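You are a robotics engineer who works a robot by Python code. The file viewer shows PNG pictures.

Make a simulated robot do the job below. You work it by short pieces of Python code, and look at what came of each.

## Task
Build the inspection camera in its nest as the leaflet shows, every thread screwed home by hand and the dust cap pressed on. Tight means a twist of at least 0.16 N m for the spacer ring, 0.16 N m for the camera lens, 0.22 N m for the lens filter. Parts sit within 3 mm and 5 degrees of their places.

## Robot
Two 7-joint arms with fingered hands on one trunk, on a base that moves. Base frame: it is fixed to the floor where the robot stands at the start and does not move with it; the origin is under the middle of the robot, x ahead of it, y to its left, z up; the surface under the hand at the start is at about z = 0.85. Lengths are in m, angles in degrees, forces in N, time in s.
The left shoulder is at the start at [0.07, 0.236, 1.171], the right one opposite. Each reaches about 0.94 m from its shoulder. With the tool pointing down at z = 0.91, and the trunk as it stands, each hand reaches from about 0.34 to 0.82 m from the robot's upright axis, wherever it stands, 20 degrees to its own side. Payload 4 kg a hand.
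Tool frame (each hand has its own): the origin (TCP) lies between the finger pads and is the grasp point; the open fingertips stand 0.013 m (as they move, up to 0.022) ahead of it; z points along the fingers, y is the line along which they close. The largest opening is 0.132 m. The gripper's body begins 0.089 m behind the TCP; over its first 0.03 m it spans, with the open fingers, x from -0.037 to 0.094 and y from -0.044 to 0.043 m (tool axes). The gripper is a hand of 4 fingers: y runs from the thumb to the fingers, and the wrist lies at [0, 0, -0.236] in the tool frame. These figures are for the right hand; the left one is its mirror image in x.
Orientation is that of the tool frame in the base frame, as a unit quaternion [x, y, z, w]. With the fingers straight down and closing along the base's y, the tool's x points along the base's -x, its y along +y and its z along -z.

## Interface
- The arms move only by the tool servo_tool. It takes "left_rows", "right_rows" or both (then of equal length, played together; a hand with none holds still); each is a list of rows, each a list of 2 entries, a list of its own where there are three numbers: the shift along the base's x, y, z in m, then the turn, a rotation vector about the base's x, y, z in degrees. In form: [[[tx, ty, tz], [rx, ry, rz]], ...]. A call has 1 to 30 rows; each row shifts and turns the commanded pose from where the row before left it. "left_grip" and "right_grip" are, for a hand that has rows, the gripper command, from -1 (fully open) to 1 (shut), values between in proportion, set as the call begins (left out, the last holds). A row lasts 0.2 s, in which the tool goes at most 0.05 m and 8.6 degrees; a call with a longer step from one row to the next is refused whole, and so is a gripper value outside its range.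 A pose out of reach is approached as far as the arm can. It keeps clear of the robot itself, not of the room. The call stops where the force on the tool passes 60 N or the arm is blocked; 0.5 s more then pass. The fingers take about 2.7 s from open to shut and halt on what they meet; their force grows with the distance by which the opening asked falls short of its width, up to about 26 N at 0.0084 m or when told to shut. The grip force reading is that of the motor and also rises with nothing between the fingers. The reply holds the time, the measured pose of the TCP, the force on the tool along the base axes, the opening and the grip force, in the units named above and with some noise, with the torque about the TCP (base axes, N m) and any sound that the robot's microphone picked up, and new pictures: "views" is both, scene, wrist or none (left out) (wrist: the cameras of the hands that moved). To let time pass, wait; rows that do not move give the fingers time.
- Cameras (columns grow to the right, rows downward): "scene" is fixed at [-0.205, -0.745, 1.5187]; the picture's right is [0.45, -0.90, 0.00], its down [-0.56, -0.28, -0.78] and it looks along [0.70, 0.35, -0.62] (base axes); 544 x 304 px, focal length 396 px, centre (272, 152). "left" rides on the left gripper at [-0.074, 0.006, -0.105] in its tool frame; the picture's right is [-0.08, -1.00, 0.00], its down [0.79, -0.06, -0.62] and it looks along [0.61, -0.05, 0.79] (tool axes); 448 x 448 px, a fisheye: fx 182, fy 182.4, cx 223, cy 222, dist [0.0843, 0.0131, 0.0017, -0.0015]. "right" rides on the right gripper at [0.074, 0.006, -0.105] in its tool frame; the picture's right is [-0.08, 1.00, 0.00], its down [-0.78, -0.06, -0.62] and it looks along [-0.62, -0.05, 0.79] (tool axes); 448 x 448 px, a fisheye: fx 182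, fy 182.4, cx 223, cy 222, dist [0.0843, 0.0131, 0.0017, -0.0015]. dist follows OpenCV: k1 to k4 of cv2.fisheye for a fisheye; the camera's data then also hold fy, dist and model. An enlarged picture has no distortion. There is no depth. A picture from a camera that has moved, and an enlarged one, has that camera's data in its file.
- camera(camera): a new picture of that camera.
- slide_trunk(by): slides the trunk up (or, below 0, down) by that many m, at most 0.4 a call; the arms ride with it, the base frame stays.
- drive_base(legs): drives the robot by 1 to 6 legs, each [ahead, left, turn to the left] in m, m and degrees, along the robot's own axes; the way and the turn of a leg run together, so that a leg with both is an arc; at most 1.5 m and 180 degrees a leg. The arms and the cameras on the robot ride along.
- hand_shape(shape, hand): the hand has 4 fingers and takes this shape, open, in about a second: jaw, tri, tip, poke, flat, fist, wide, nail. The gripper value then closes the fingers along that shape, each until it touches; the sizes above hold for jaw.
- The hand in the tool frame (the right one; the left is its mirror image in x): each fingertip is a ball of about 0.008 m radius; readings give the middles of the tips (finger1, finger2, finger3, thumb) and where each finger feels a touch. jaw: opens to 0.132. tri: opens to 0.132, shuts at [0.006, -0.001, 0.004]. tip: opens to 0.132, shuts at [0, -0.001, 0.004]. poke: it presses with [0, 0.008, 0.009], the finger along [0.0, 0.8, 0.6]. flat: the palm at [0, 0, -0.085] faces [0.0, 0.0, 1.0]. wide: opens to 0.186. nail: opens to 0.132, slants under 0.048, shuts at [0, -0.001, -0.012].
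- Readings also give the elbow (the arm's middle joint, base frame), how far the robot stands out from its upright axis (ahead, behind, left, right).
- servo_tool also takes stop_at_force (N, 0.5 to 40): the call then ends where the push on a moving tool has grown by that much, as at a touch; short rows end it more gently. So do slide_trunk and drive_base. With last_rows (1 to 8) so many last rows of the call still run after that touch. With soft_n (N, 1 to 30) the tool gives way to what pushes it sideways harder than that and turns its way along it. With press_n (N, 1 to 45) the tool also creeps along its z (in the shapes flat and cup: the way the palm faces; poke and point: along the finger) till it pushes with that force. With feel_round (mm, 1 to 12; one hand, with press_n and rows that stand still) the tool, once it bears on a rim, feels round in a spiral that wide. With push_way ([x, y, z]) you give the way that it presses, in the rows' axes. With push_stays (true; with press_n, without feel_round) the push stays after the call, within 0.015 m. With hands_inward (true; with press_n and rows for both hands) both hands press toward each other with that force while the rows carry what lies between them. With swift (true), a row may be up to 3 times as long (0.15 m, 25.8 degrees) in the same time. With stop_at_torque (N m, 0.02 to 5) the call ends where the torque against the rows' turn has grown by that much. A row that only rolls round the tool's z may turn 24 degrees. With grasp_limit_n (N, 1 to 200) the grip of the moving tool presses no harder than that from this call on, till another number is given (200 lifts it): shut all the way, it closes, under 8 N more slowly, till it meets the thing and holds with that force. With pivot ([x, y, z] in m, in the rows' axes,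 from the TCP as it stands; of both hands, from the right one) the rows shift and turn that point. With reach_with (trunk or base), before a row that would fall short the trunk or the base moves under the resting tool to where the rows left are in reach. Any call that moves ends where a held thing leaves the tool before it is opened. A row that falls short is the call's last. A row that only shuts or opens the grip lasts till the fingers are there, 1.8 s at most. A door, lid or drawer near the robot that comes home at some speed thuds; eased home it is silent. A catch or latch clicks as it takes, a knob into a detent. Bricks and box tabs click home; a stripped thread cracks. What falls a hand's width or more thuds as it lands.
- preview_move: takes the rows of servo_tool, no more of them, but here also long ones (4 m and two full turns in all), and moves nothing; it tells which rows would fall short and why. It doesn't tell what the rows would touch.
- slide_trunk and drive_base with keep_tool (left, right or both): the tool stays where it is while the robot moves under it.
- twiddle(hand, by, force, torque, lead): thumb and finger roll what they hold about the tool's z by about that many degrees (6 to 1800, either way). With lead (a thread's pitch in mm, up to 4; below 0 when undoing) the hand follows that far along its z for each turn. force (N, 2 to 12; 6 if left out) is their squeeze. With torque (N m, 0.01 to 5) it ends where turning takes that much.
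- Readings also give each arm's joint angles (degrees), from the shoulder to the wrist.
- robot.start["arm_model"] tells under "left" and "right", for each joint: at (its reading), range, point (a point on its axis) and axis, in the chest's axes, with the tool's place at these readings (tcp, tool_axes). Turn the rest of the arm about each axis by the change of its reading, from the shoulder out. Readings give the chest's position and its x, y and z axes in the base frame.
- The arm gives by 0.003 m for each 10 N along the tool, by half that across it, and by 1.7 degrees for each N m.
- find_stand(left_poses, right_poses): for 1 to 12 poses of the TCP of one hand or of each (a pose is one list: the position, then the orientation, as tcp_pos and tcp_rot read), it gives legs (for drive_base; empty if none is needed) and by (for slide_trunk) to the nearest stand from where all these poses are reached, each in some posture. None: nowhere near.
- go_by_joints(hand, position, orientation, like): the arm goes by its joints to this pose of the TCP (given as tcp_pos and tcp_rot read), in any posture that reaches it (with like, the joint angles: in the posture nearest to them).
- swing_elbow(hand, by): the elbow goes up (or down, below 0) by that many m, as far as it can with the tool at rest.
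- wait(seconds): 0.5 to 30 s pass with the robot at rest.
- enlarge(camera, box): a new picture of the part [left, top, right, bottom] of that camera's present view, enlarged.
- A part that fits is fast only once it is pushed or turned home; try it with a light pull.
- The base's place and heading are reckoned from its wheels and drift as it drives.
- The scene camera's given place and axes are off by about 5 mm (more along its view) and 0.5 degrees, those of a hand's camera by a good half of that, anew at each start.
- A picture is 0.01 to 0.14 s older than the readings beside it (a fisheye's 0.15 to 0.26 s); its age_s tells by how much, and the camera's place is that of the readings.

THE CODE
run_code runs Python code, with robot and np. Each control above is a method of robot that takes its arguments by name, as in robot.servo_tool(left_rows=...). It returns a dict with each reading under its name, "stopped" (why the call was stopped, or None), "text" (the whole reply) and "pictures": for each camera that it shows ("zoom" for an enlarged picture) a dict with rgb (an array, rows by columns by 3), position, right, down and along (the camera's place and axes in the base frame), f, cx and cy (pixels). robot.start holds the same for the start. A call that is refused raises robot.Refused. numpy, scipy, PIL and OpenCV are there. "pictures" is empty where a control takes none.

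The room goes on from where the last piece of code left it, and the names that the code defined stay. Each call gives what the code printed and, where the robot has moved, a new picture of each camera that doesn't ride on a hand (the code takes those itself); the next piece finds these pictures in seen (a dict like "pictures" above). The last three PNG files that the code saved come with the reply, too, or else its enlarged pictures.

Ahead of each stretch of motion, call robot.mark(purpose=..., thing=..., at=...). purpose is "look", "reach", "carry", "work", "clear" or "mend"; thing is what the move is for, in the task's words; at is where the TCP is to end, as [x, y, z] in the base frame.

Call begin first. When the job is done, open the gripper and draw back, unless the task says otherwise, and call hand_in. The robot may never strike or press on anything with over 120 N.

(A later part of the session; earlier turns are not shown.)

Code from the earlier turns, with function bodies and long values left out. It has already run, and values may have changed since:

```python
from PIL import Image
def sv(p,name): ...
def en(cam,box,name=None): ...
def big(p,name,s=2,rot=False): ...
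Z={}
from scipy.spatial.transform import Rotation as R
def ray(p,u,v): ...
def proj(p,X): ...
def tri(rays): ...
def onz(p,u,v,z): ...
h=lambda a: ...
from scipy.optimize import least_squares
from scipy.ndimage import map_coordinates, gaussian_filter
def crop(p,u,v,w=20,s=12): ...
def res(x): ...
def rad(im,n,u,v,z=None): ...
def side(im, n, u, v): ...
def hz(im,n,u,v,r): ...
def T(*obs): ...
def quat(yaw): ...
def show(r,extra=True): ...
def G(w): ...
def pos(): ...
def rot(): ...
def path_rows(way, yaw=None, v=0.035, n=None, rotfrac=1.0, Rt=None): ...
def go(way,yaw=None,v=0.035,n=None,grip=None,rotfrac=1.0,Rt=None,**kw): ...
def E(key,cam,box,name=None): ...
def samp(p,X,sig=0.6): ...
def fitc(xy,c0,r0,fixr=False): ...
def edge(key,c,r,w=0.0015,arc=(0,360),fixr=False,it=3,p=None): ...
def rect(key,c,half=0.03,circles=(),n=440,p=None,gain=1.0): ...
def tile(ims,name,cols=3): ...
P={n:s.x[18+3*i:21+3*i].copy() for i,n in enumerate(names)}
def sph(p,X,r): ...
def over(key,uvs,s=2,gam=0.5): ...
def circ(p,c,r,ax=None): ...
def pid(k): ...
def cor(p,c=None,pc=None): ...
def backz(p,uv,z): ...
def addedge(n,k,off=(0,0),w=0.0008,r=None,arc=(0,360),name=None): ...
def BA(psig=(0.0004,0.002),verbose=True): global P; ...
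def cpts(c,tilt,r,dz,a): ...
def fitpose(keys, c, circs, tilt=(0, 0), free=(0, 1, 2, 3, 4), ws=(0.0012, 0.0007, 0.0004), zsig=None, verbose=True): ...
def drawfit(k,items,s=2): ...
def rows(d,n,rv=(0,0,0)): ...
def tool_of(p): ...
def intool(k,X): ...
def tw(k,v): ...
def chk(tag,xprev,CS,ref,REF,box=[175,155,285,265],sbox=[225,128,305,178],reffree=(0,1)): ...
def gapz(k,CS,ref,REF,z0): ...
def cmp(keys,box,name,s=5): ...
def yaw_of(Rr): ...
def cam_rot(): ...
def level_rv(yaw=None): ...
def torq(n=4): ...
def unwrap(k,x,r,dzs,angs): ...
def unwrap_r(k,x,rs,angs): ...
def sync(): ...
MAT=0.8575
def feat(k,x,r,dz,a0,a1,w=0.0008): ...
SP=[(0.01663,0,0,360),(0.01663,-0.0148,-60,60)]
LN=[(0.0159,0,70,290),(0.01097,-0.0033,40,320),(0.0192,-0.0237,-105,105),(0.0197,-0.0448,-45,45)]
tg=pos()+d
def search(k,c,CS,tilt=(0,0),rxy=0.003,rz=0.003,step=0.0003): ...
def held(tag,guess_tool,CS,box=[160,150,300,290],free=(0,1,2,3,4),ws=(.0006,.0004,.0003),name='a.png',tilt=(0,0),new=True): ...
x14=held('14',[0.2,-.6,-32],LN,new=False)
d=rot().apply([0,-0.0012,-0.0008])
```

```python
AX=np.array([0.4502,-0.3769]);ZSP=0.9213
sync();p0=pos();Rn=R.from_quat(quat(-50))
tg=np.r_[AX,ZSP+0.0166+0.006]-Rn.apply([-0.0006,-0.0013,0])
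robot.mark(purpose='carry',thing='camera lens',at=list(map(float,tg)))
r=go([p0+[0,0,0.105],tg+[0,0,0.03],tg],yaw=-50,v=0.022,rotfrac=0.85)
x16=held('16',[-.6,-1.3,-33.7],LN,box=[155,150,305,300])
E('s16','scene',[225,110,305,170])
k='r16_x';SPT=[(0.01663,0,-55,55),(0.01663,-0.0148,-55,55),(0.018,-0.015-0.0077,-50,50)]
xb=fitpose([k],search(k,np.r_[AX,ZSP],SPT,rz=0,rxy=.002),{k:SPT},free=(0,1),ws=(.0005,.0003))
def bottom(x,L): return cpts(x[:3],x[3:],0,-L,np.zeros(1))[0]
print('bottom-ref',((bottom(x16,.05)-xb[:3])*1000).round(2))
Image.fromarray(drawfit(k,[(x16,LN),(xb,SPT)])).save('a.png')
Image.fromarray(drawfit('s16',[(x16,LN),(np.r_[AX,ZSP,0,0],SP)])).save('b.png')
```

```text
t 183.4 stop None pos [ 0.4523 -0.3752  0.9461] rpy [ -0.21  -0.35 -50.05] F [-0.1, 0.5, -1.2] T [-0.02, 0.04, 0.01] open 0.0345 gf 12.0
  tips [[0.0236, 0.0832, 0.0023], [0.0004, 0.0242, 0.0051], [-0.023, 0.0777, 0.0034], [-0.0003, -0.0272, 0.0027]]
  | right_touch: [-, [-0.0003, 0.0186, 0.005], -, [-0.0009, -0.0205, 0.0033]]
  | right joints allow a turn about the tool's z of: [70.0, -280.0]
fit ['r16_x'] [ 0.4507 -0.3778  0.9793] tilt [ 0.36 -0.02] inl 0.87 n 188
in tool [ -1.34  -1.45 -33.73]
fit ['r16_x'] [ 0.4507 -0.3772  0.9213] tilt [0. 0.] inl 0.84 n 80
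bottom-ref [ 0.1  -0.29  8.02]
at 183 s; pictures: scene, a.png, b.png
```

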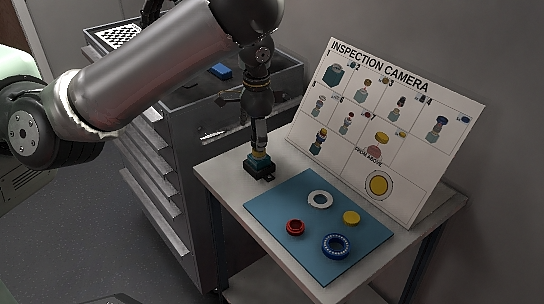

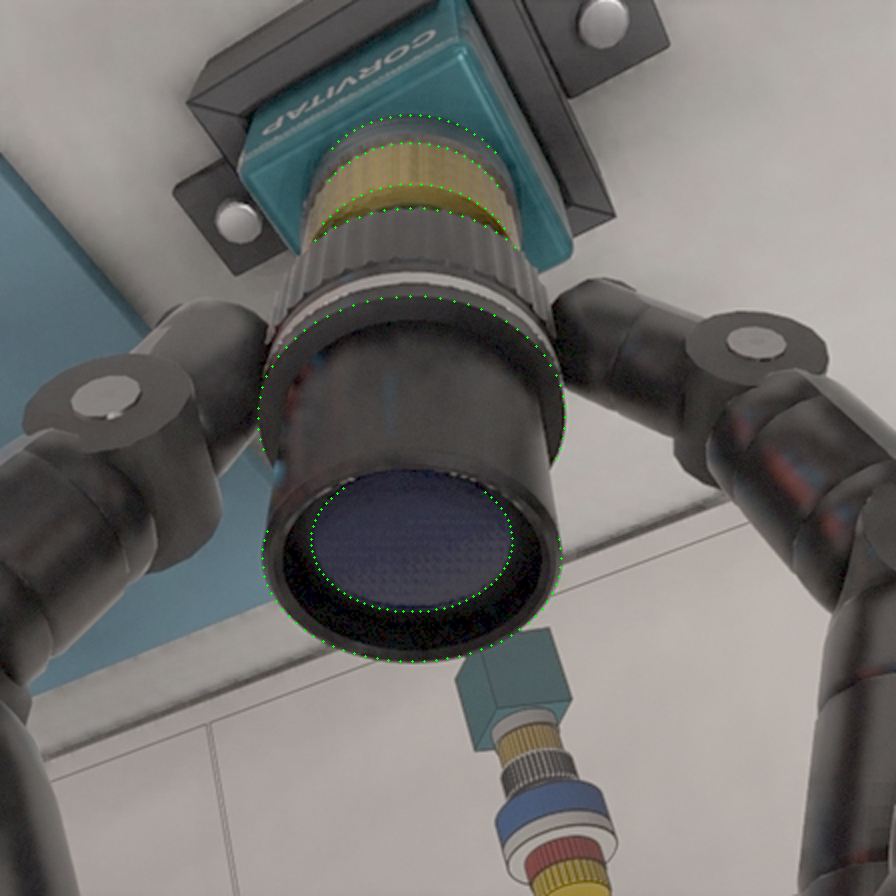

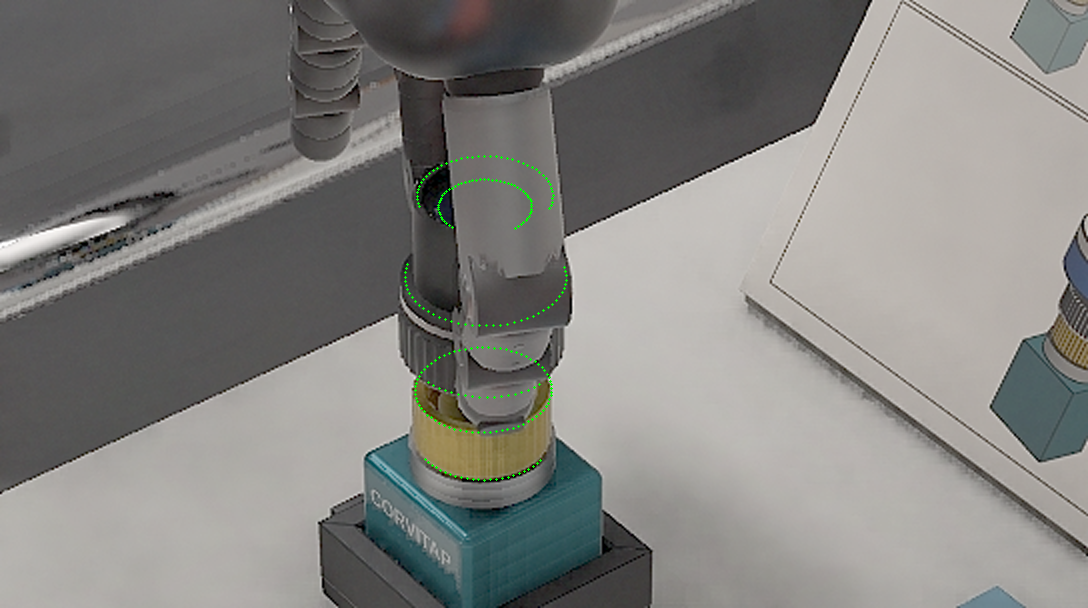

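```python
robot.mark(purpose='carry',thing='camera lens',at=list(map(float,pos()-[0,0,0.009])))
r=show(robot.servo_tool(right_rows=rows([0,0.0001,-0.005],2,(0,0.1,0))+rows([0,0,-0.008],7),stop_at_force=3))
def stack(tag,guess,CS,L,REF,zref,box=[155,150,305,300],sbox=[225,110,305,170]):
    x=held(tag,guess,CS,box=box);k='r%s_x'%tag;E('s%s'%tag,'scene',sbox)
    xb=fitpose([k],search(k,np.r_[x[:2],zref],REF,rz=0,rxy=.002),{k:REF},free=(0,1),ws=(.0005,.0003))
    xz=fitpose([k],np.r_[xb[:2],x[2]],{k:CS},free=(2,),ws=(.0008,.0004),verbose=False)
    print('bottom-ref',((bottom(x,L)-xb[:3])*1000).round(2),'on-axis bottom',round((xz[2]-L-zref)*1000,2))
    Image.fromarray(drawfit(k,[(x,CS),(xb,REF)])).save('a.png');big(Z['s%s'%tag],'b.png');return x,xb
SPB=[(0.01663,-0.0148,-55,55),(0.018,-0.015-0.0077,-50,50)]
x17,xb=stack('17',[-1,-1.4,-33.7],LN,.05,SPB,ZSP)
```

```text
t 185.4 stop stopped in row 8 (right hand): the force on the tool changed by as much as was asked; the commanded pose now lies on the row's line, as far along as the tool got pos [ 0.4513 -0.3767  0.9362] rpy [ -0.06  -0.15 -50.05] F [-1.1, 0.5, 0.3] T [0.0, 0.01, 0.02] open 0.0345 gf 12.2
  tips [[0.0236, 0.0832, 0.0023], [0.0004, 0.0242, 0.0051], [-0.023, 0.0777, 0.0034], [-0.0003, -0.0272, 0.0027]]
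  | right_touch: [-, [-0.0011, 0.0192, 0.0054], -, [-0.0007, -0.0197, 0.0031]]
  | right joints allow a turn about the tool's z of: [70.0, -280.0]
  | stopped in row 8 (right hand): the force on the tool changed by as much as was asked; the commanded pose now lies on the row's line, as far along as the tool got
fit ['r17_x'] [ 0.449  -0.3777  0.9719] tilt [ 0.07 -0.01] inl 0.85 n 185
in tool [ -1.03  -1.26 -33.84]
fit ['r17_x'] [ 0.4493 -0.3778  0.9213] tilt [0. 0.] inl 0.8 n 51
bottom-ref [-0.34  0.21  0.59] on-axis bottom 0.21
at 185 s; pictures: scene, a.png, b.png
```

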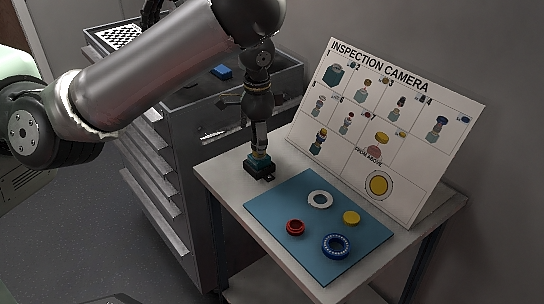

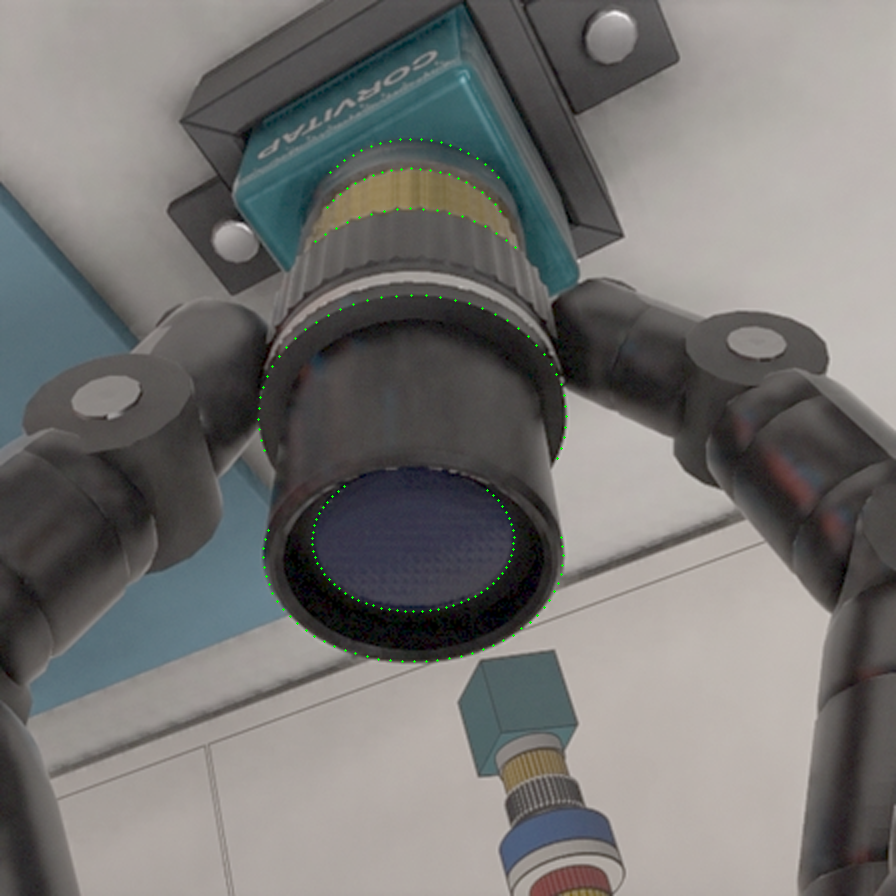

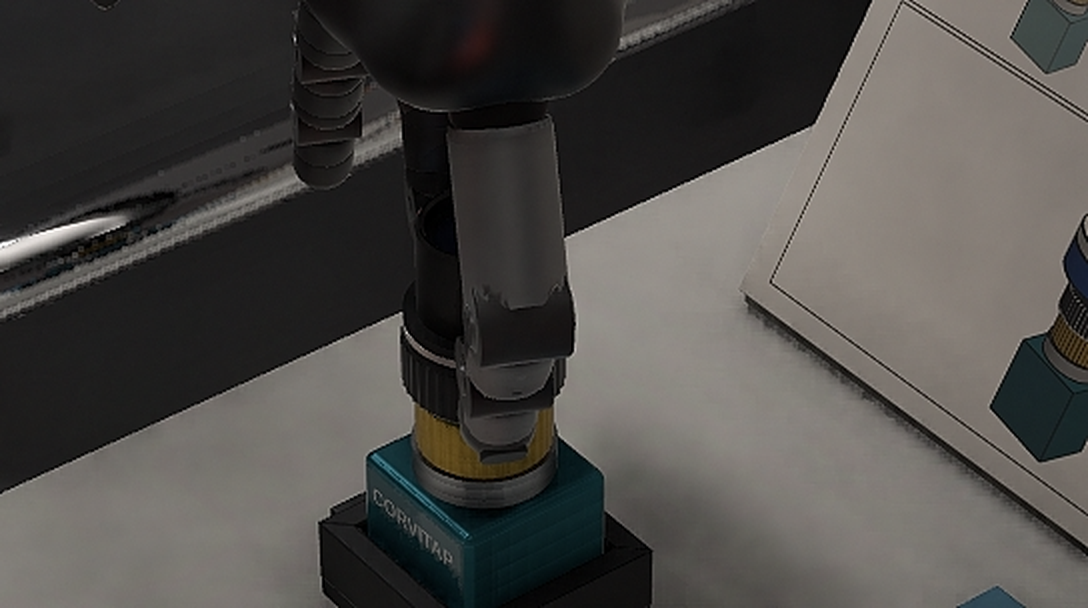

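```python
robot.mark(purpose='work',thing='camera lens',at=list(map(float,pos()-[0,0,0.003])))
r=show(robot.servo_tool(right_rows=rows([0,0,0],4),press_n=3))
x18,xb=stack('18',[-1,-1.4,-33.7],LN,.05,SPB,ZSP)
```

```text
t 186.3 stop None pos [ 0.451  -0.3765  0.9359] rpy [ -0.06  -0.15 -50.05] F [-0.3, -0.5, 2.2] T [0.0, 0.05, -0.02] open 0.0345 gf 11.8
  tips [[0.0236, 0.0832, 0.0023], [0.0004, 0.0242, 0.0051], [-0.023, 0.0777, 0.0034], [-0.0003, -0.0272, 0.0027]]
  | right_mean force: [0.11, -0.5, 1.63]
  | right_touch: [-, [-0.0017, 0.0197, 0.0057], -, [-0.0013, -0.0213, 0.003]]
  | right joints allow a turn about the tool's z of: [70.0, -280.0]
fit ['r18_x'] [ 0.4487 -0.3775  0.9718] tilt [ 0.02 -0.16] inl 0.87 n 191
in tool [ -1.16  -1.27 -34.06]
fit ['r18_x'] [ 0.4491 -0.3777  0.9213] tilt [0. 0.] inl 0.76 n 49
bottom-ref [-0.25  0.2   0.49] on-axis bottom 0.13
at 186 s; pictures: scene, a.png, b.png
```

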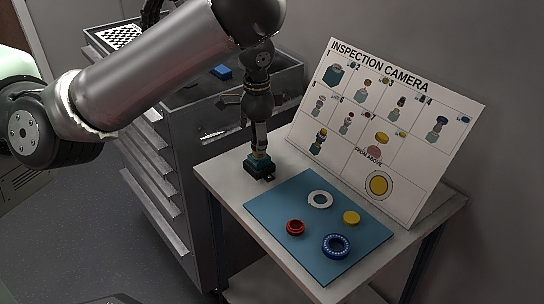

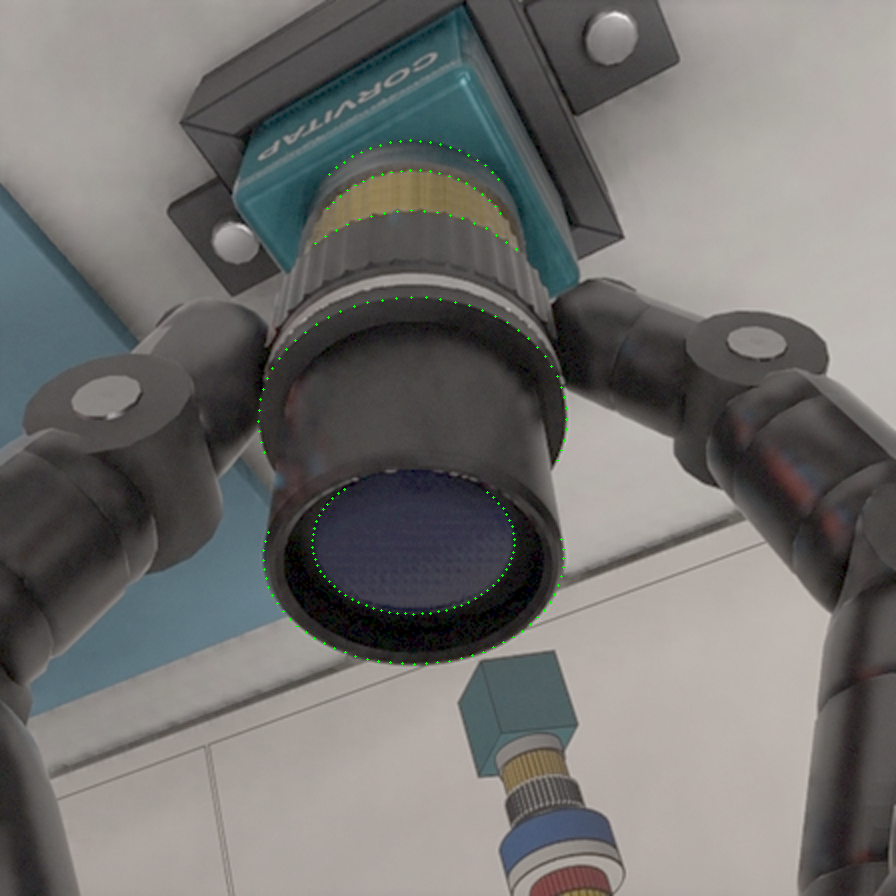

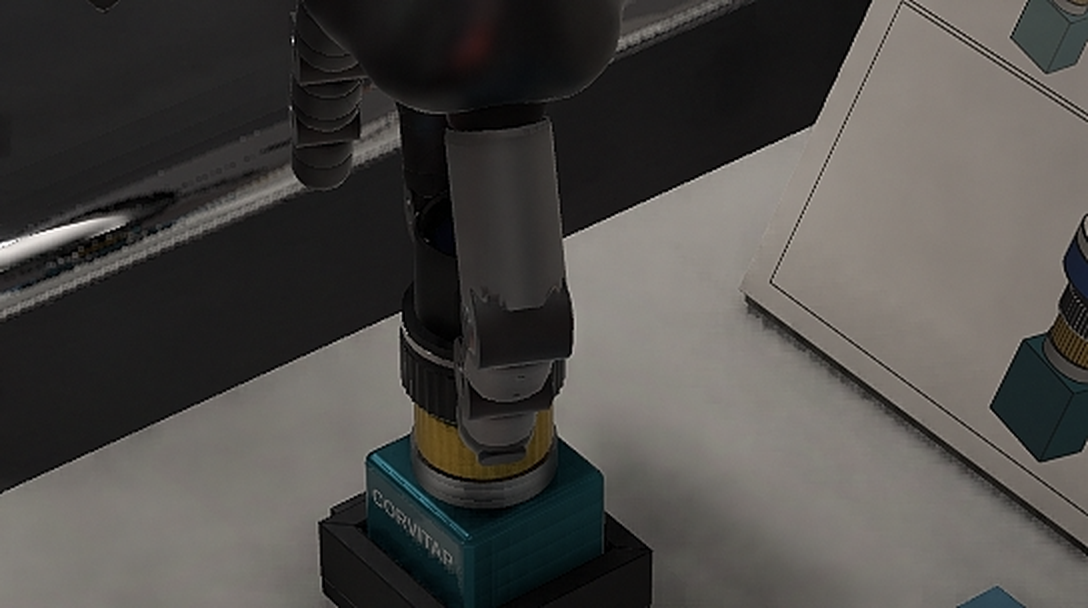

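```python
r=show(robot.twiddle(hand='right',by=720,force=8,torque=0.22,lead=0.75))
x19,xb=stack('19',[-.5,-1.4,-33.7],LN,.05,SPB,ZSP)
```

```text
t 236.1 stop None pos [ 0.4513 -0.3777  0.9346] rpy [ -0.4    0.32 -50.31] F [0.7, -0.5, 0.3] T [-0.03, 0.0, 0.0] open 0.0467 gf 0.1
  tips [[0.0228, 0.1004, -0.0104], [-0.0008, 0.032, 0.006], [-0.0232, 0.1018, -0.0123], [0.0001, -0.0332, 0.0039]]
  | right_mean force: [0.27, 0.08, -0.43]
  | fingers rolled: 720.0
  | strokes: 5
fit ['r19_x'] [ 0.4501 -0.3772  0.9688] tilt [-0.06 -0.13] inl 0.9 n 194
in tool [  1.27  -0.38 -33.7 ]
fit ['r19_x'] [ 0.4501 -0.3771  0.9213] tilt [0. 0.] inl 0.8 n 51
bottom-ref [ 0.04 -0.16 -2.46] on-axis bottom -2.38
at 236 s; pictures: scene, a.png, b.png
```

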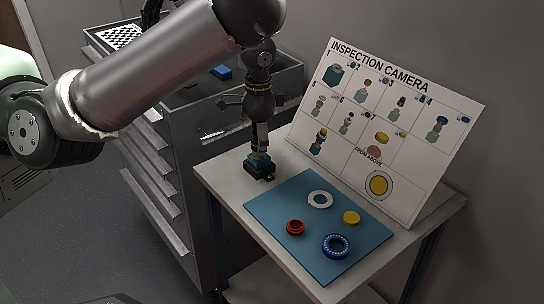

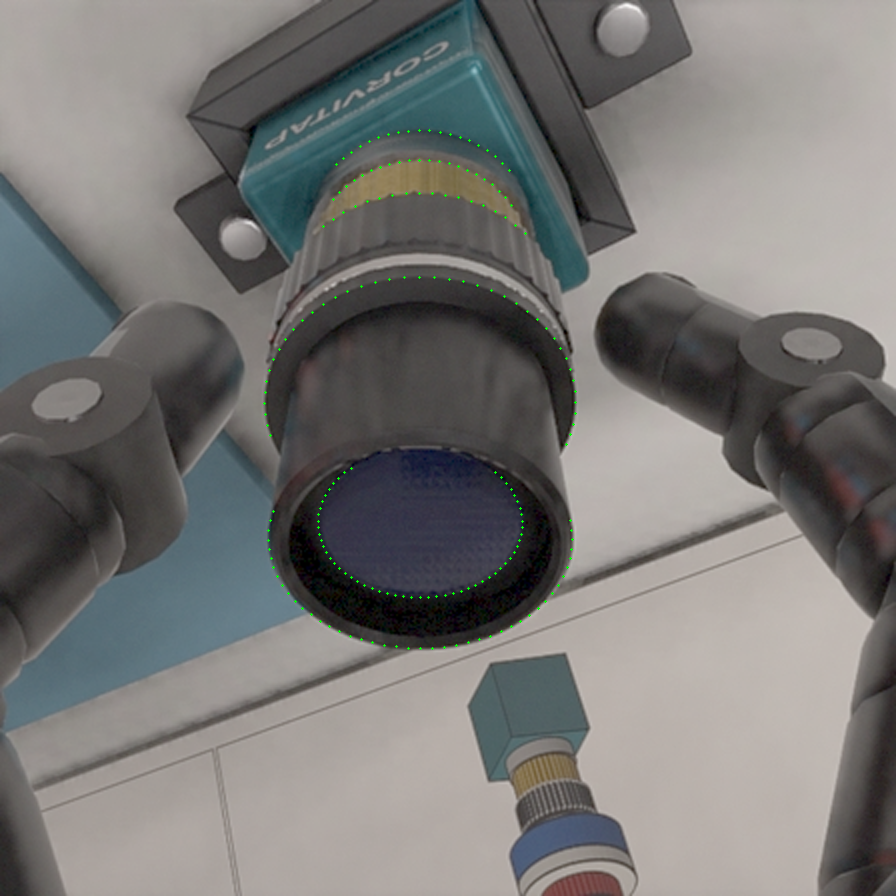

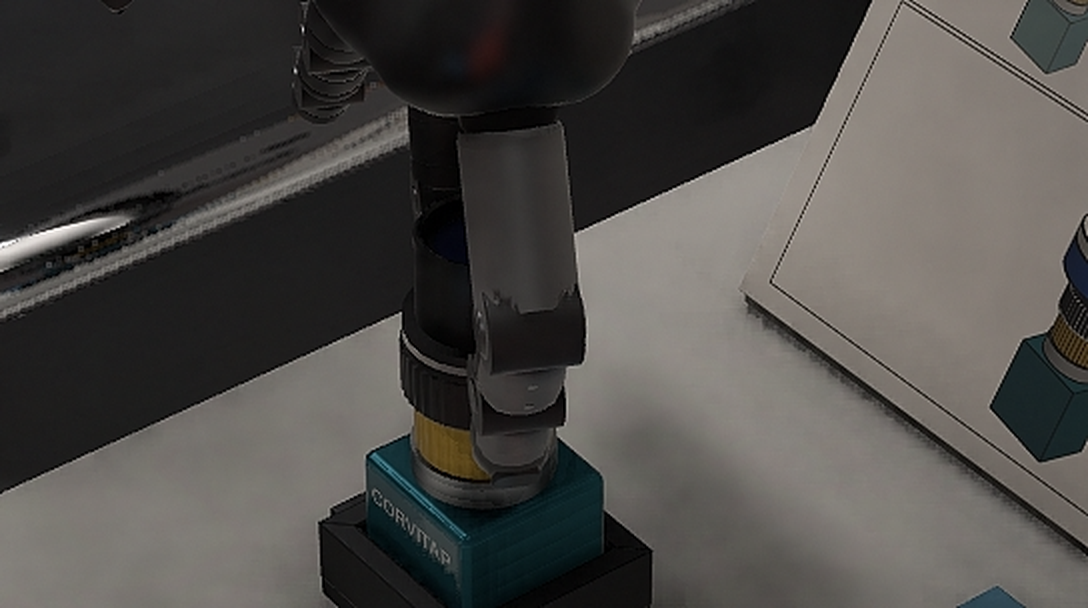

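```python
r=show(robot.twiddle(hand='right',by=1440,force=11,torque=0.22,lead=0.75))
x20,xb=stack('20',[0,-1.4,-33.7],LN,.05,SPB,ZSP)
```

```text
t 295.5 stop the twist at the wrist rose to the torque asked for pos [ 0.4511 -0.3787  0.932 ] rpy [ -0.52   0.47 -76.61] F [-0.1, -0.1, -0.1] T [-0.02, 0.02, -0.01] open 0.0459 gf 0.0
  tips [[0.0228, 0.1008, -0.0111], [0.0006, 0.0301, 0.005], [-0.0232, 0.0987, -0.0088], [-0.0001, -0.032, 0.0041]]
  | right_mean force: [0.34, 0.49, 0.12]
  | fingers rolled: 737.0
  | strokes: 6
  | stopped: the twist at the wrist rose to the torque asked for
fit ['r20_x'] [ 0.4498 -0.3785  0.9675] tilt [-0.23 -0.14] inl 0.87 n 189
in tool [  2.4   -0.52 -35.93]
fit ['r20_x'] [ 0.4498 -0.3786  0.9213] tilt [0. 0.] inl 0.82 n 49
bottom-ref [ 0.07 -0.1  -3.76] on-axis bottom -3.81
at 296 s; pictures: scene, a.png, b.png
```

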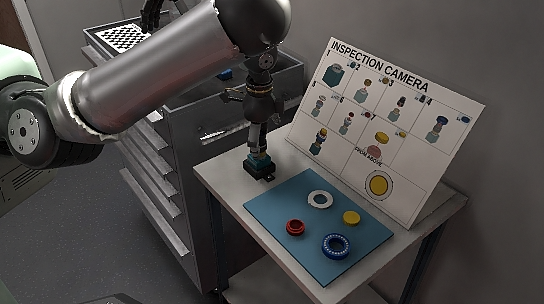

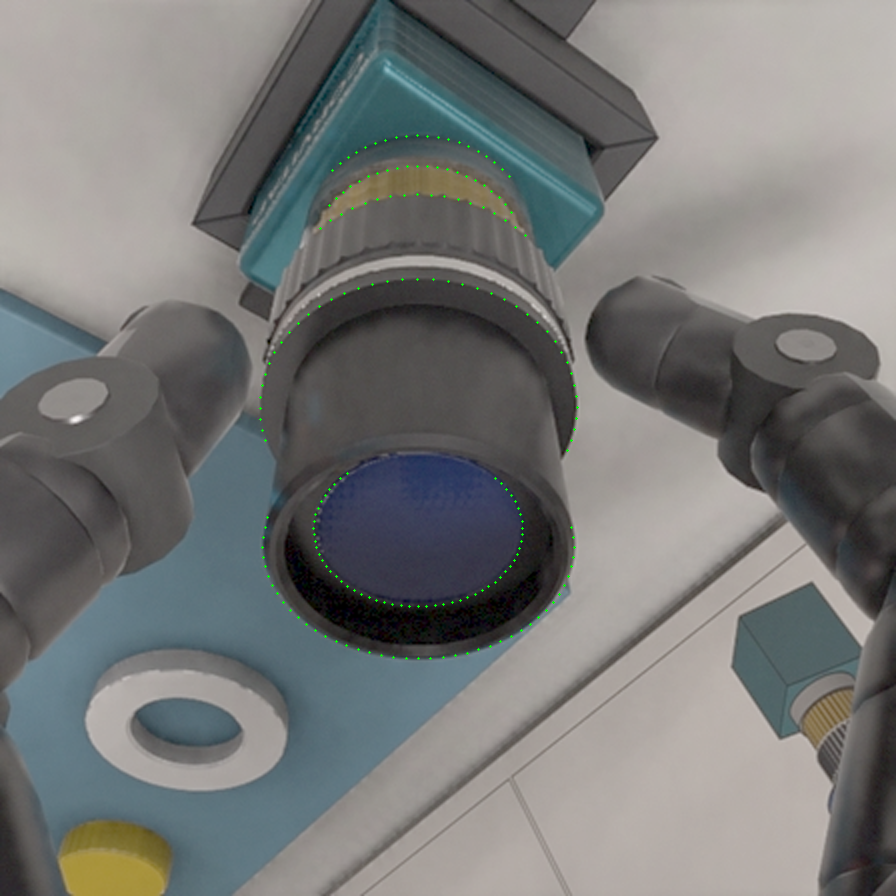

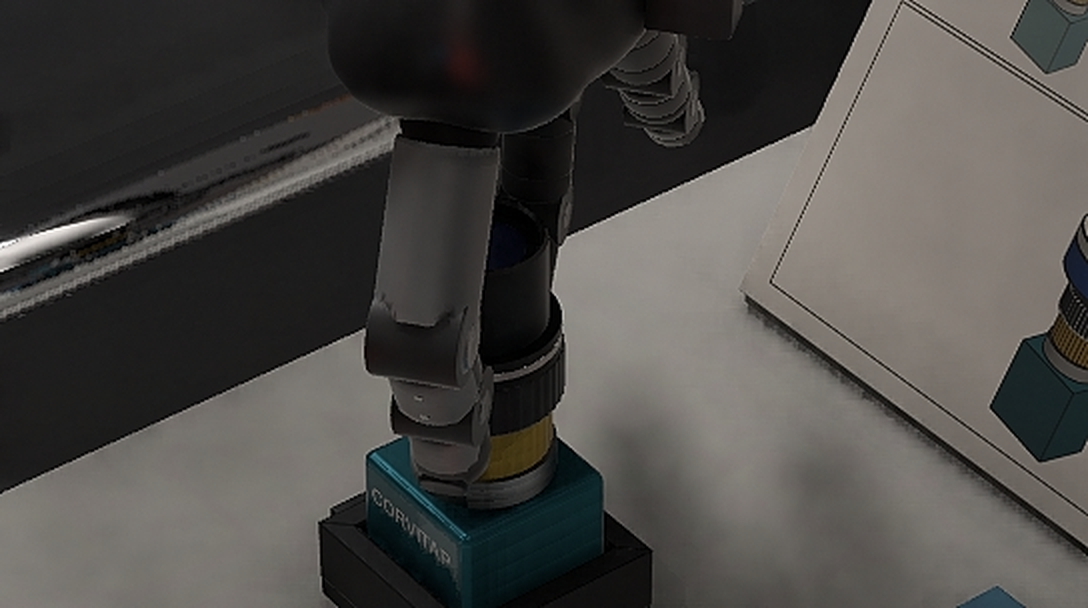

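```python
sync();p0=pos()
tg=np.r_[P['blue'][:2],0.893]-R.from_quat(quat(-50)).apply([0,-0.0008,0])
robot.mark(purpose='reach',thing='ring light',at=list(map(float,tg)))
r=go([p0+[0,0,0.115],tg+[0.02,0.03,0.075],tg],yaw=-50,v=0.035,grip=G(0.074),views='wrist')
big(r['pictures']['right'],'b.png')
BL=[(0.0283,0,60,300),(0.016,0,0,360),(0.0283,-0.0155,-55,55)]
x21=held('21',[0,-.8,19.5],BL,free=(0,1,2),box=[155,130,295,270])
E('s21','scene',[225,110,305,180],'c.png')
```

```text
t 299.5 stop None pos [ 0.3001 -0.6378  0.8935] rpy [  0.17   0.46 -50.31] F [-0.4, -1.0, 0.3] T [-0.01, 0.03, -0.01] open 0.0729 gf 0.1
  tips [[0.0228, 0.1008, -0.0111], [-0.0002, 0.0451, 0.0044], [-0.0232, 0.0987, -0.0088], [0.0004, -0.0459, 0.0035]]
  | right joints allow a turn about the tool's z of: [120.0, -250.0]
fit ['r21_x'] [ 0.2989 -0.6362  0.8772] tilt [0. 0.] inl 0.88 n 178
in tool [ 1.94 -0.19 16.43]
at 300 s; pictures: scene, b.png, a.png, c.png
```

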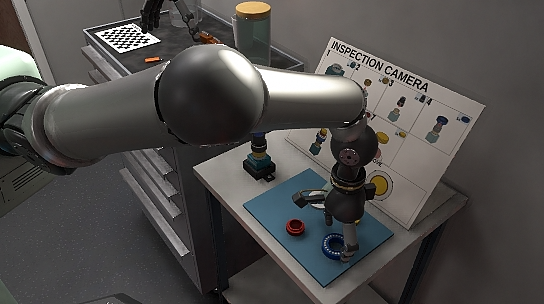

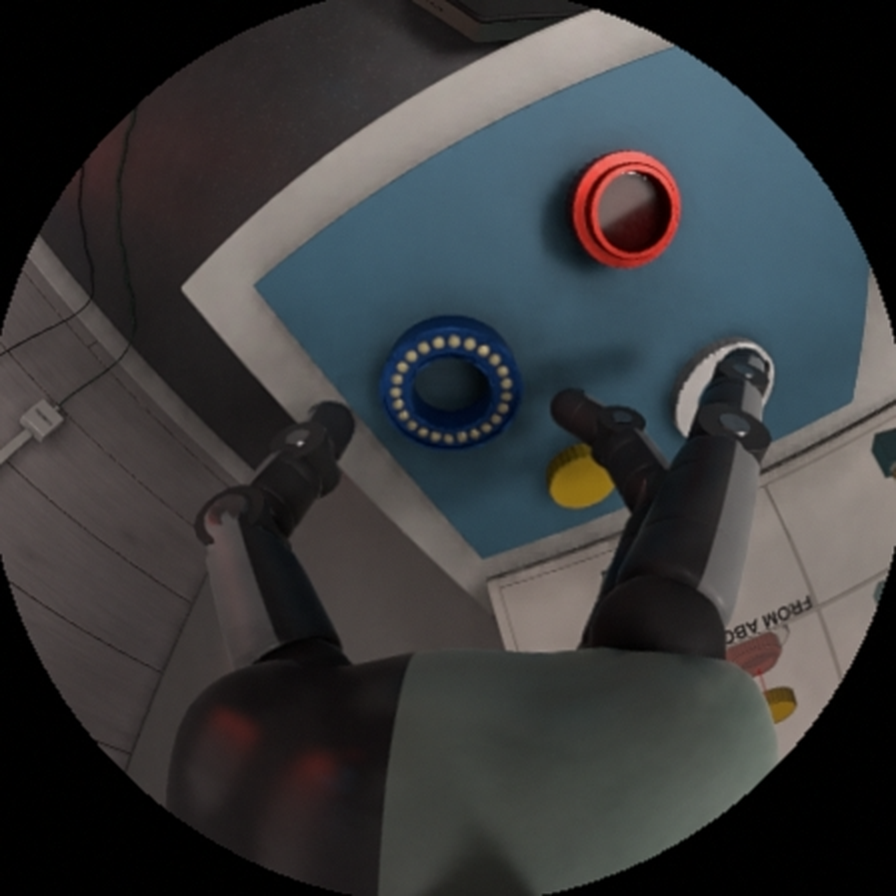

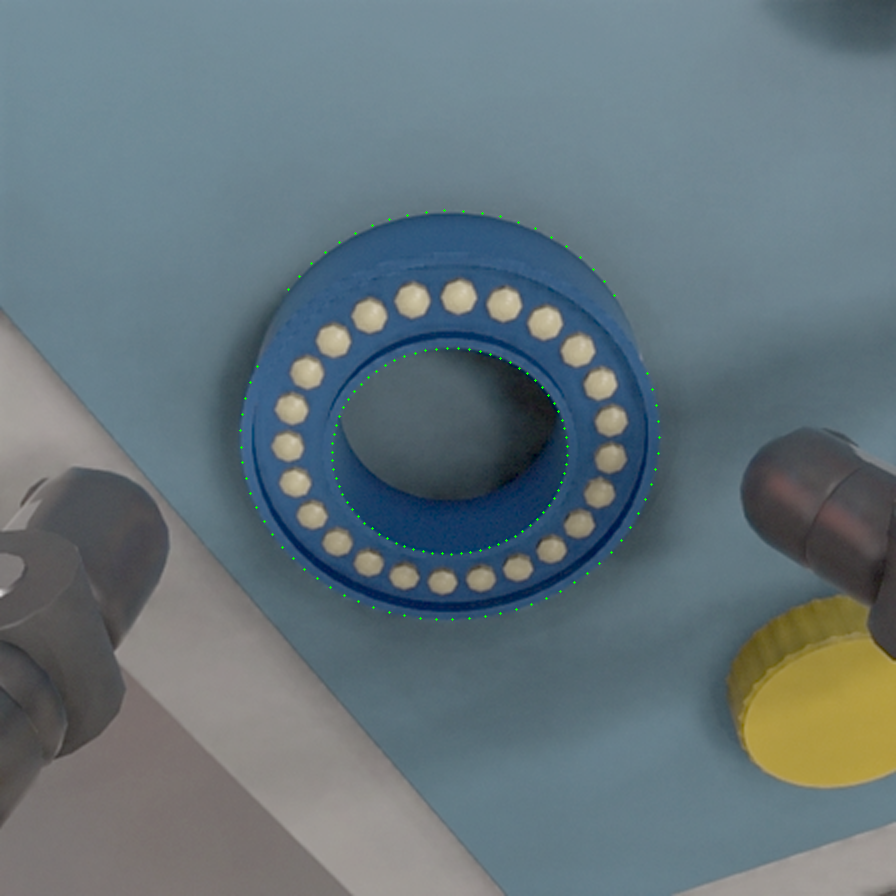

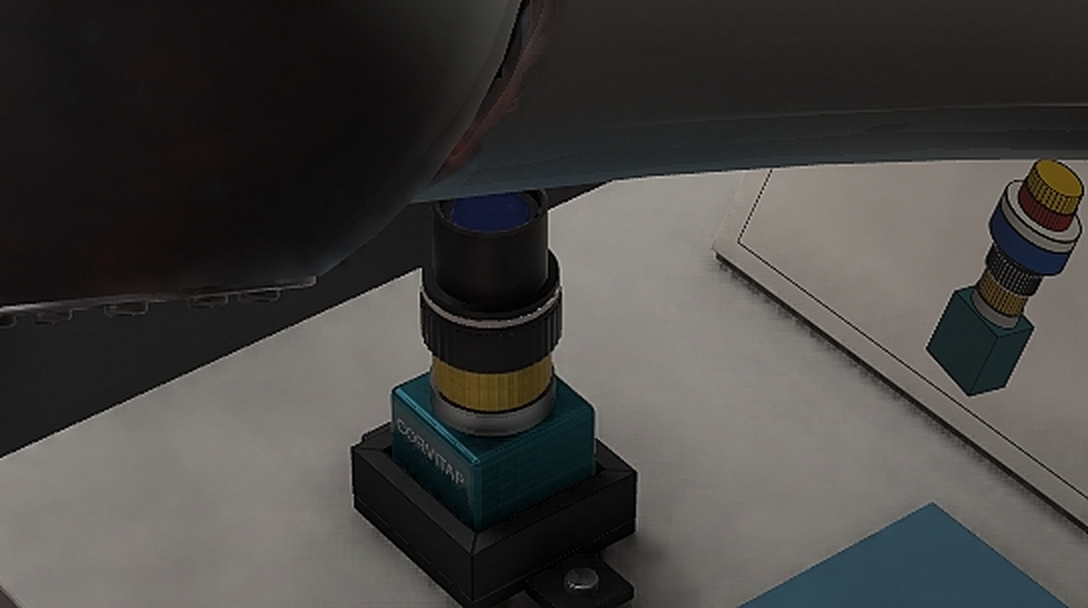

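```python
def fitdims(keys,x0,mk,d0,ws=(.0008,.0005,.0003),zfix=None):
    # mk(d)-> circle list; each picture gets its own xy, z common
    d=np.array(d0,float);xs={k:np.array(x0[k][:3],float) for k in keys};ps={k:cor(Z[k]) for k in keys}
    ims={k:np.stack([gaussian_filter(np.sqrt(ps[k]['rgb'][...,ch].astype(float)),0.8) for ch in range(3)],-1) for k in keys}
    for w in ws:
        obs=[]
        for k in keys:
            p=ps[k];x=xs[k];dd=p['position']-x;az=np.arctan2(dd[1],dd[0]);sc=p['f']/(-(dd@p['along']))
            for j,(r,dz,a0,a1) in enumerate(mk(d)):
                a=az+np.radians(np.arange(a0,a1,4.));uv=proj(p,cpts(x,(0,0),r,dz,a));t=proj(p,cpts(x,(0,0),r,dz,a+0.01))-uv
                nn=np.stack([t[:,1],-t[:,0]],1);nn/=np.linalg.norm(nn,axis=1)[:,None]
                ss=np.arange(-w*sc-1,w*sc+1.01,0.25);U=uv[:,None]+nn[:,None]*ss[None,:,None]
                S=np.stack([map_coordinates(ims[k][...,ch],[U[...,1],U[...,0]],order=3,mode='nearest') for ch in range(3)],-1)
                g=np.linalg.norm(np.gradient(S,axis=1),axis=-1);i=g.argmax(1);ok=(i>0)&(i<len(ss)-1)
                if ok.any(): obs.append((k,j,a[ok],U[np.arange(len(a)),i][ok],nn[ok],sc))
        def f(y):
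            cs=mk(y[:len(d)]);o=[]
            for k,j,a,U,nn,sc in obs:
                i=len(d)+2*keys.index(k);o.append(((proj(ps[k],cpts(np.r_[y[i:i+2],xs[k][2]],(0,0),cs[j][0],cs[j][1],a))-U)*nn).sum(1)/sc/0.00015)
            return np.concatenate(o)
        s=least_squares(f,np.r_[d,np.concatenate([xs[k][:2] for k in keys])],loss='cauchy',x_scale=.001);d=s.x[:len(d)]
        for i,k in enumerate(keys): xs[k][:2]=s.x[len(d)+2*i:len(d)+2*i+2]
    print((d*1000).round(2),{k:xs[k].round(4) for k in keys},np.mean(np.abs(f(s.x))<1.5).round(2));return d,xs
mkb=lambda d:[(d[0],d[2],60,300),(d[1],d[2],-60,60),(d[1],0,130,230),(d[0],0,-55,55)]
for k,c in(('r21_x',[0.3002,-0.6378]),('s_4',P['blue'][:2])):
    d0=[.0287,.0163,.0157]
    c=search(k,np.r_[c,MAT],mkb(d0),rz=0);d,xs=fitdims([k],{k:c},mkb,d0)
    Image.fromarray(drawfit(k,[(xs[k],mkb(d))])).save('a.png' if k[0]=='r' else 'b.png')
    if k[0]=='r': print(intool(k,xs[k]))
```

```text
[28.84 17.12 14.23] {'r21_x': array([ 0.3   , -0.6381,  0.8575])} 0.76
[-0.33 -0.61 36.09]
[27.44 17.58 19.79] {'s_4': array([ 0.297 , -0.6388,  0.8575])} 0.88
at 300 s; pictures: a.png, b.png
```

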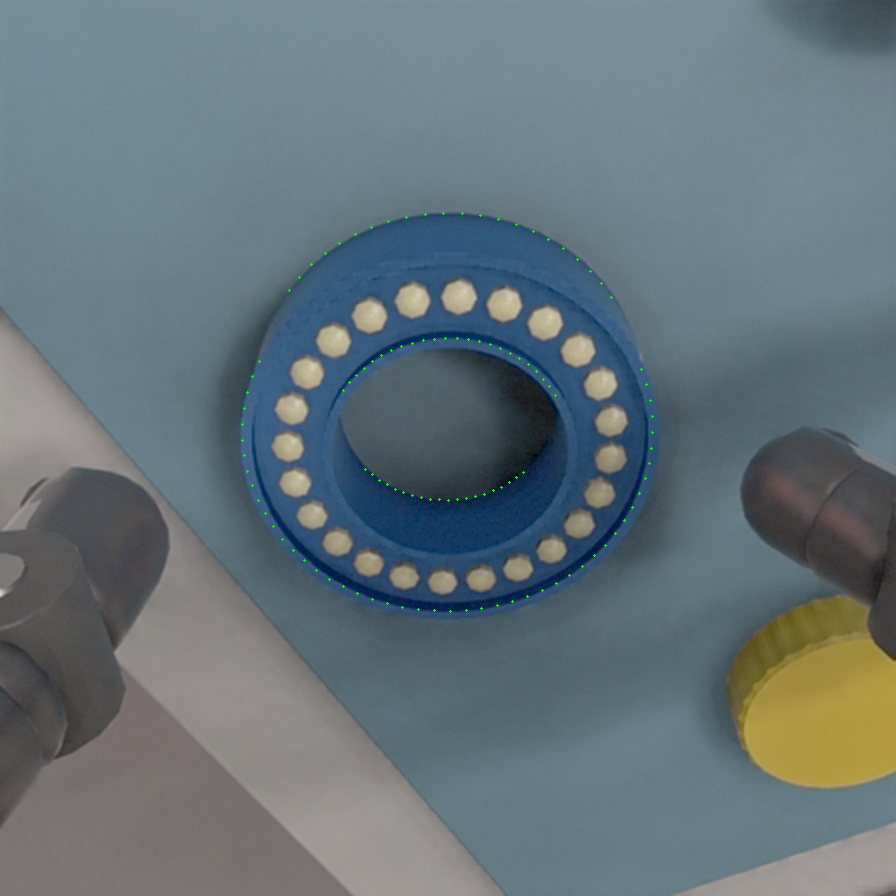

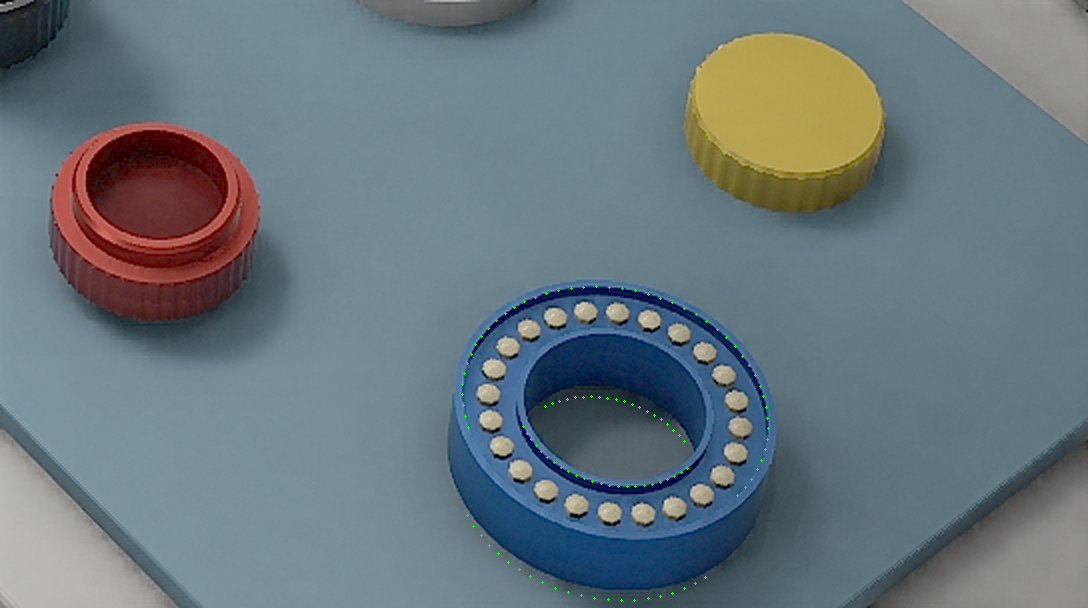

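```python
def manual(k,groups,d0,z0,c0):
    p=cor(Z[k])
    def f(y):
        o=[]
        for fn,pts in groups:
            r,dz=fn(y[2:]);X=backz(p,h(np.array(pts,float)),z0+dz);o+=list(np.linalg.norm(X[:,:2]-y[:2],axis=1)-r)
        return np.array(o)*1000
    s=least_squares(f,np.r_[c0,d0],x_scale=.001);print(k,s.x[:2].round(4),(s.x[2:]*1000).round(2),f(s.x).round(2));return s.x
a=manual('r21_x',[(lambda d:(d[0],d[2]),[(450,619),(241,440),(660,440),(300,565),(600,565)]),(lambda d:(d[1],d[2]),[(450,348),(450,553),(333,452),(569,452)]),(lambda d:(d[0],0),[(450,212),(330,253),(570,250)]),(lambda d:(d[1],0),[(450,500)])],[.028,.016,.016],MAT,[.3,-.638])
b=manual('s_4',[(lambda d:(d[0],d[2]),[(600,280),(454,400),(777,425),(625,541)]),(lambda d:(d[1],d[2]),[(610,333),(620,482),(524,402),(706,415)]),(lambda d:(d[0],0),[(615,590),(520,566)]),(lambda d:(d[1],0),[(600,385)])],[.028,.016,.016],MAT,[.3,-.638])
print(intool('r21_x',np.r_[a[:2],MAT+a[4]]))
```

```text
r21_x [ 0.3008 -0.6383] [29.44 16.6  14.92] [-0.1   0.07 -0.08  0.1   0.16  0.03 -0.1   0.04  0.07  0.1  -0.19 -0.06
 -0.04]
s_4 [ 0.3005 -0.638 ] [29.32 16.66 15.19] [-0.09 -0.19  0.    0.09  0.17  0.06 -0.27 -0.1  -0.48  0.67  0.14]
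[-0.89 -0.12 21.17]
at 300 s; pictures: none, as the robot has not moved
```

```python
BL=[(0.0294,0,60,300),(0.0166,0,0,360),(0.0294,-0.015,-55,55),(0.0166,-0.015,140,220)]
sync();d=rot().apply(np.array([-1.0,0.5,21.3])/1000);tg=pos()+d
robot.mark(purpose='reach',thing='ring light',at=list(map(float,tg)))
r=go([tg],n=4,yaw=-50,stop_at_force=4)
r=show(robot.servo_tool(right_rows=rows([0,0,0],1),right_grip=1,grasp_limit_n=10))
x22=held('22',[0,-.6,-.3],BL,box=[155,145,295,285])
```

```text
t 300.9 stop None pos [ 0.3021 -0.6381  0.873 ] rpy [-5.000e-02  1.000e-01 -5.005e+01] F [-0.4, 0.2, 0.4] T [0.01, -0.01, 0.01] open 0.0729 gf 0.1
  tips [[0.0228, 0.1008, -0.0111], [-0.0002, 0.0451, 0.0044], [-0.024, 0.1019, -0.0118], [0.0004, -0.0459, 0.0035]]
  | right joints allow a turn about the tool's z of: [120.0, -250.0]
t 302.6 stop None pos [ 0.3006 -0.6378  0.873 ] rpy [-5.000e-02  1.000e-01 -5.005e+01] F [0.6, 0.7, -0.4] T [0.01, -0.01, 0.02] open 0.0518 gf 10.2
  tips [[0.0233, 0.092, -0.0023], [-0.0001, 0.0327, 0.0054], [-0.0229, 0.0937, -0.0053], [0.0001, -0.0349, 0.0032]]
  | right_mean force: [0.08, 0.02, 0.32]
  | right_touch: [-, [0.0006, 0.0276, 0.0042], -, [0.0013, -0.0293, 0.0026]]
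  | right joints allow a turn about the tool's z of: [120.0, -250.0]
fit ['r22_x'] [ 0.3013 -0.6385  0.8743] tilt [ 0.01 -0.01] inl 0.99 n 194
in tool [-0.34 -0.84 -1.02]
at 303 s; pictures: scene, a.png
```

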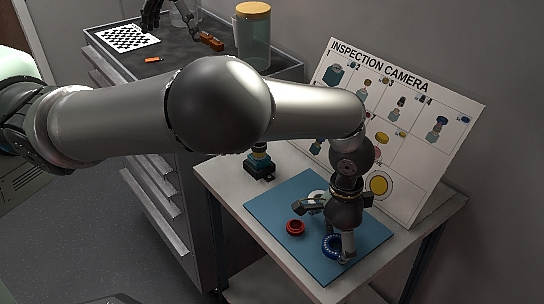

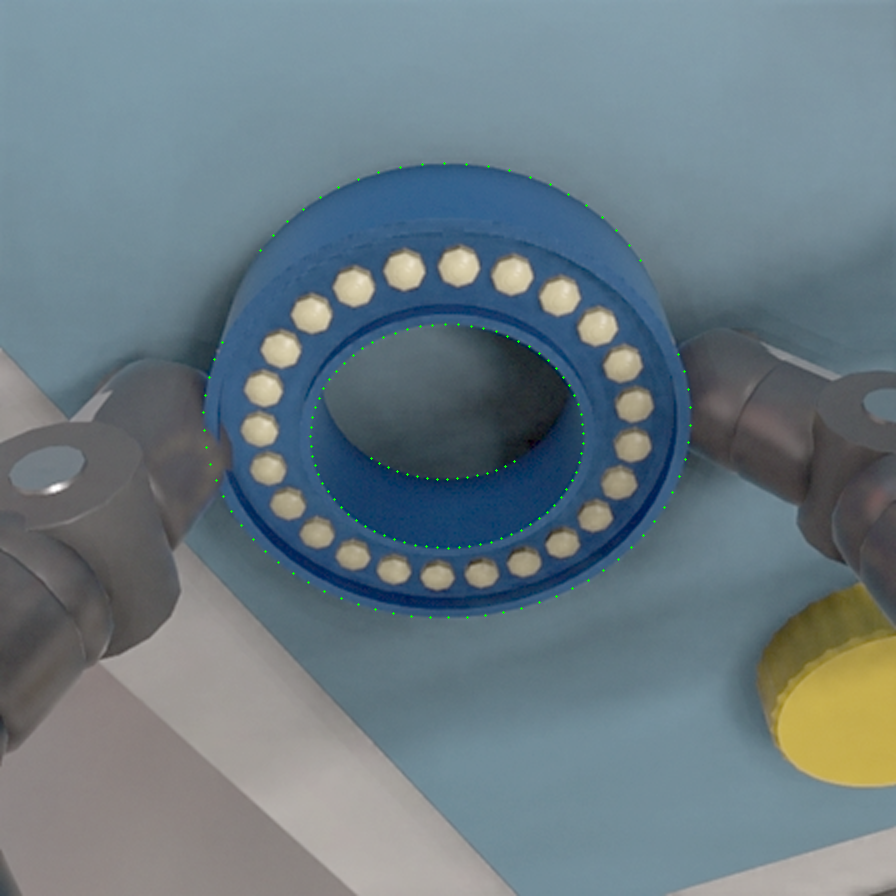

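```python
AX=np.array([0.4502,-0.3777]);ZL=0.9673
sync();p0=pos();Rn=R.from_quat(quat(-50))
tg=np.r_[AX,ZL+0.014+0.007]-Rn.apply([-0.0003,-0.0008,0])
robot.mark(purpose='carry',thing='ring light',at=list(map(float,tg)))
r=go([p0+[0.01,0.015,0.14],tg+[0,0,0.035],tg],yaw=-50,v=0.03)
x23=held('23',[-.3,-.8,-1],BL[:3],box=[150,120,300,285])
E('s23','scene',[225,100,305,170])
k='r23_x';LREF=[(0.0197,-0.0448,-50,50),(0.01663,-0.046-0.0148,-50,50),(0.0192,-0.0237,-50,50)]
xb=fitpose([k],search(k,np.r_[AX,ZL],LREF,rz=0,rxy=.002),{k:LREF},free=(0,1),ws=(.0005,.0003))
print('bottom-ref',((bottom(x23,.015)-xb[:3])*1000).round(2))
Image.fromarray(drawfit(k,[(x23,BL[:3]),(xb,LREF+[(0.0159,0,100,260)])])).save('a.png')
Image.fromarray(drawfit('s23',[(x23,BL[:3]),(np.r_[AX,ZL,0,0],LREF)])).save('b.png')
```

```text
t 307.0 stop None pos [ 0.4527 -0.3771  0.9869] rpy [-5.000e-02  1.000e-01 -5.005e+01] F [0.0, 0.5, -0.6] T [0.03, -0.01, -0.02] open 0.0518 gf 9.6
  tips [[0.0226, 0.0871, -0.0002], [-0.0001, 0.0327, 0.0054], [-0.0235, 0.0779, 0.0035], [0.0001, -0.0349, 0.0032]]
  | right_touch: [-, [0.0001, 0.0278, 0.005], -, [-0.0003, -0.0295, 0.0025]]
  | right joints allow a turn about the tool's z of: [70.0, -270.0]
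fit ['r23_x'] [ 0.451  -0.3769  0.9891] tilt [0.22 0.28] inl 0.92 n 171
in tool [-0.45 -0.81 -1.06]
fit ['r23_x'] [ 0.4485 -0.3753  0.9673] tilt [0. 0.] inl 0.51 n 55
bottom-ref [ 2.43 -1.51  6.8 ]
at 307 s; pictures: scene, a.png, b.png
```

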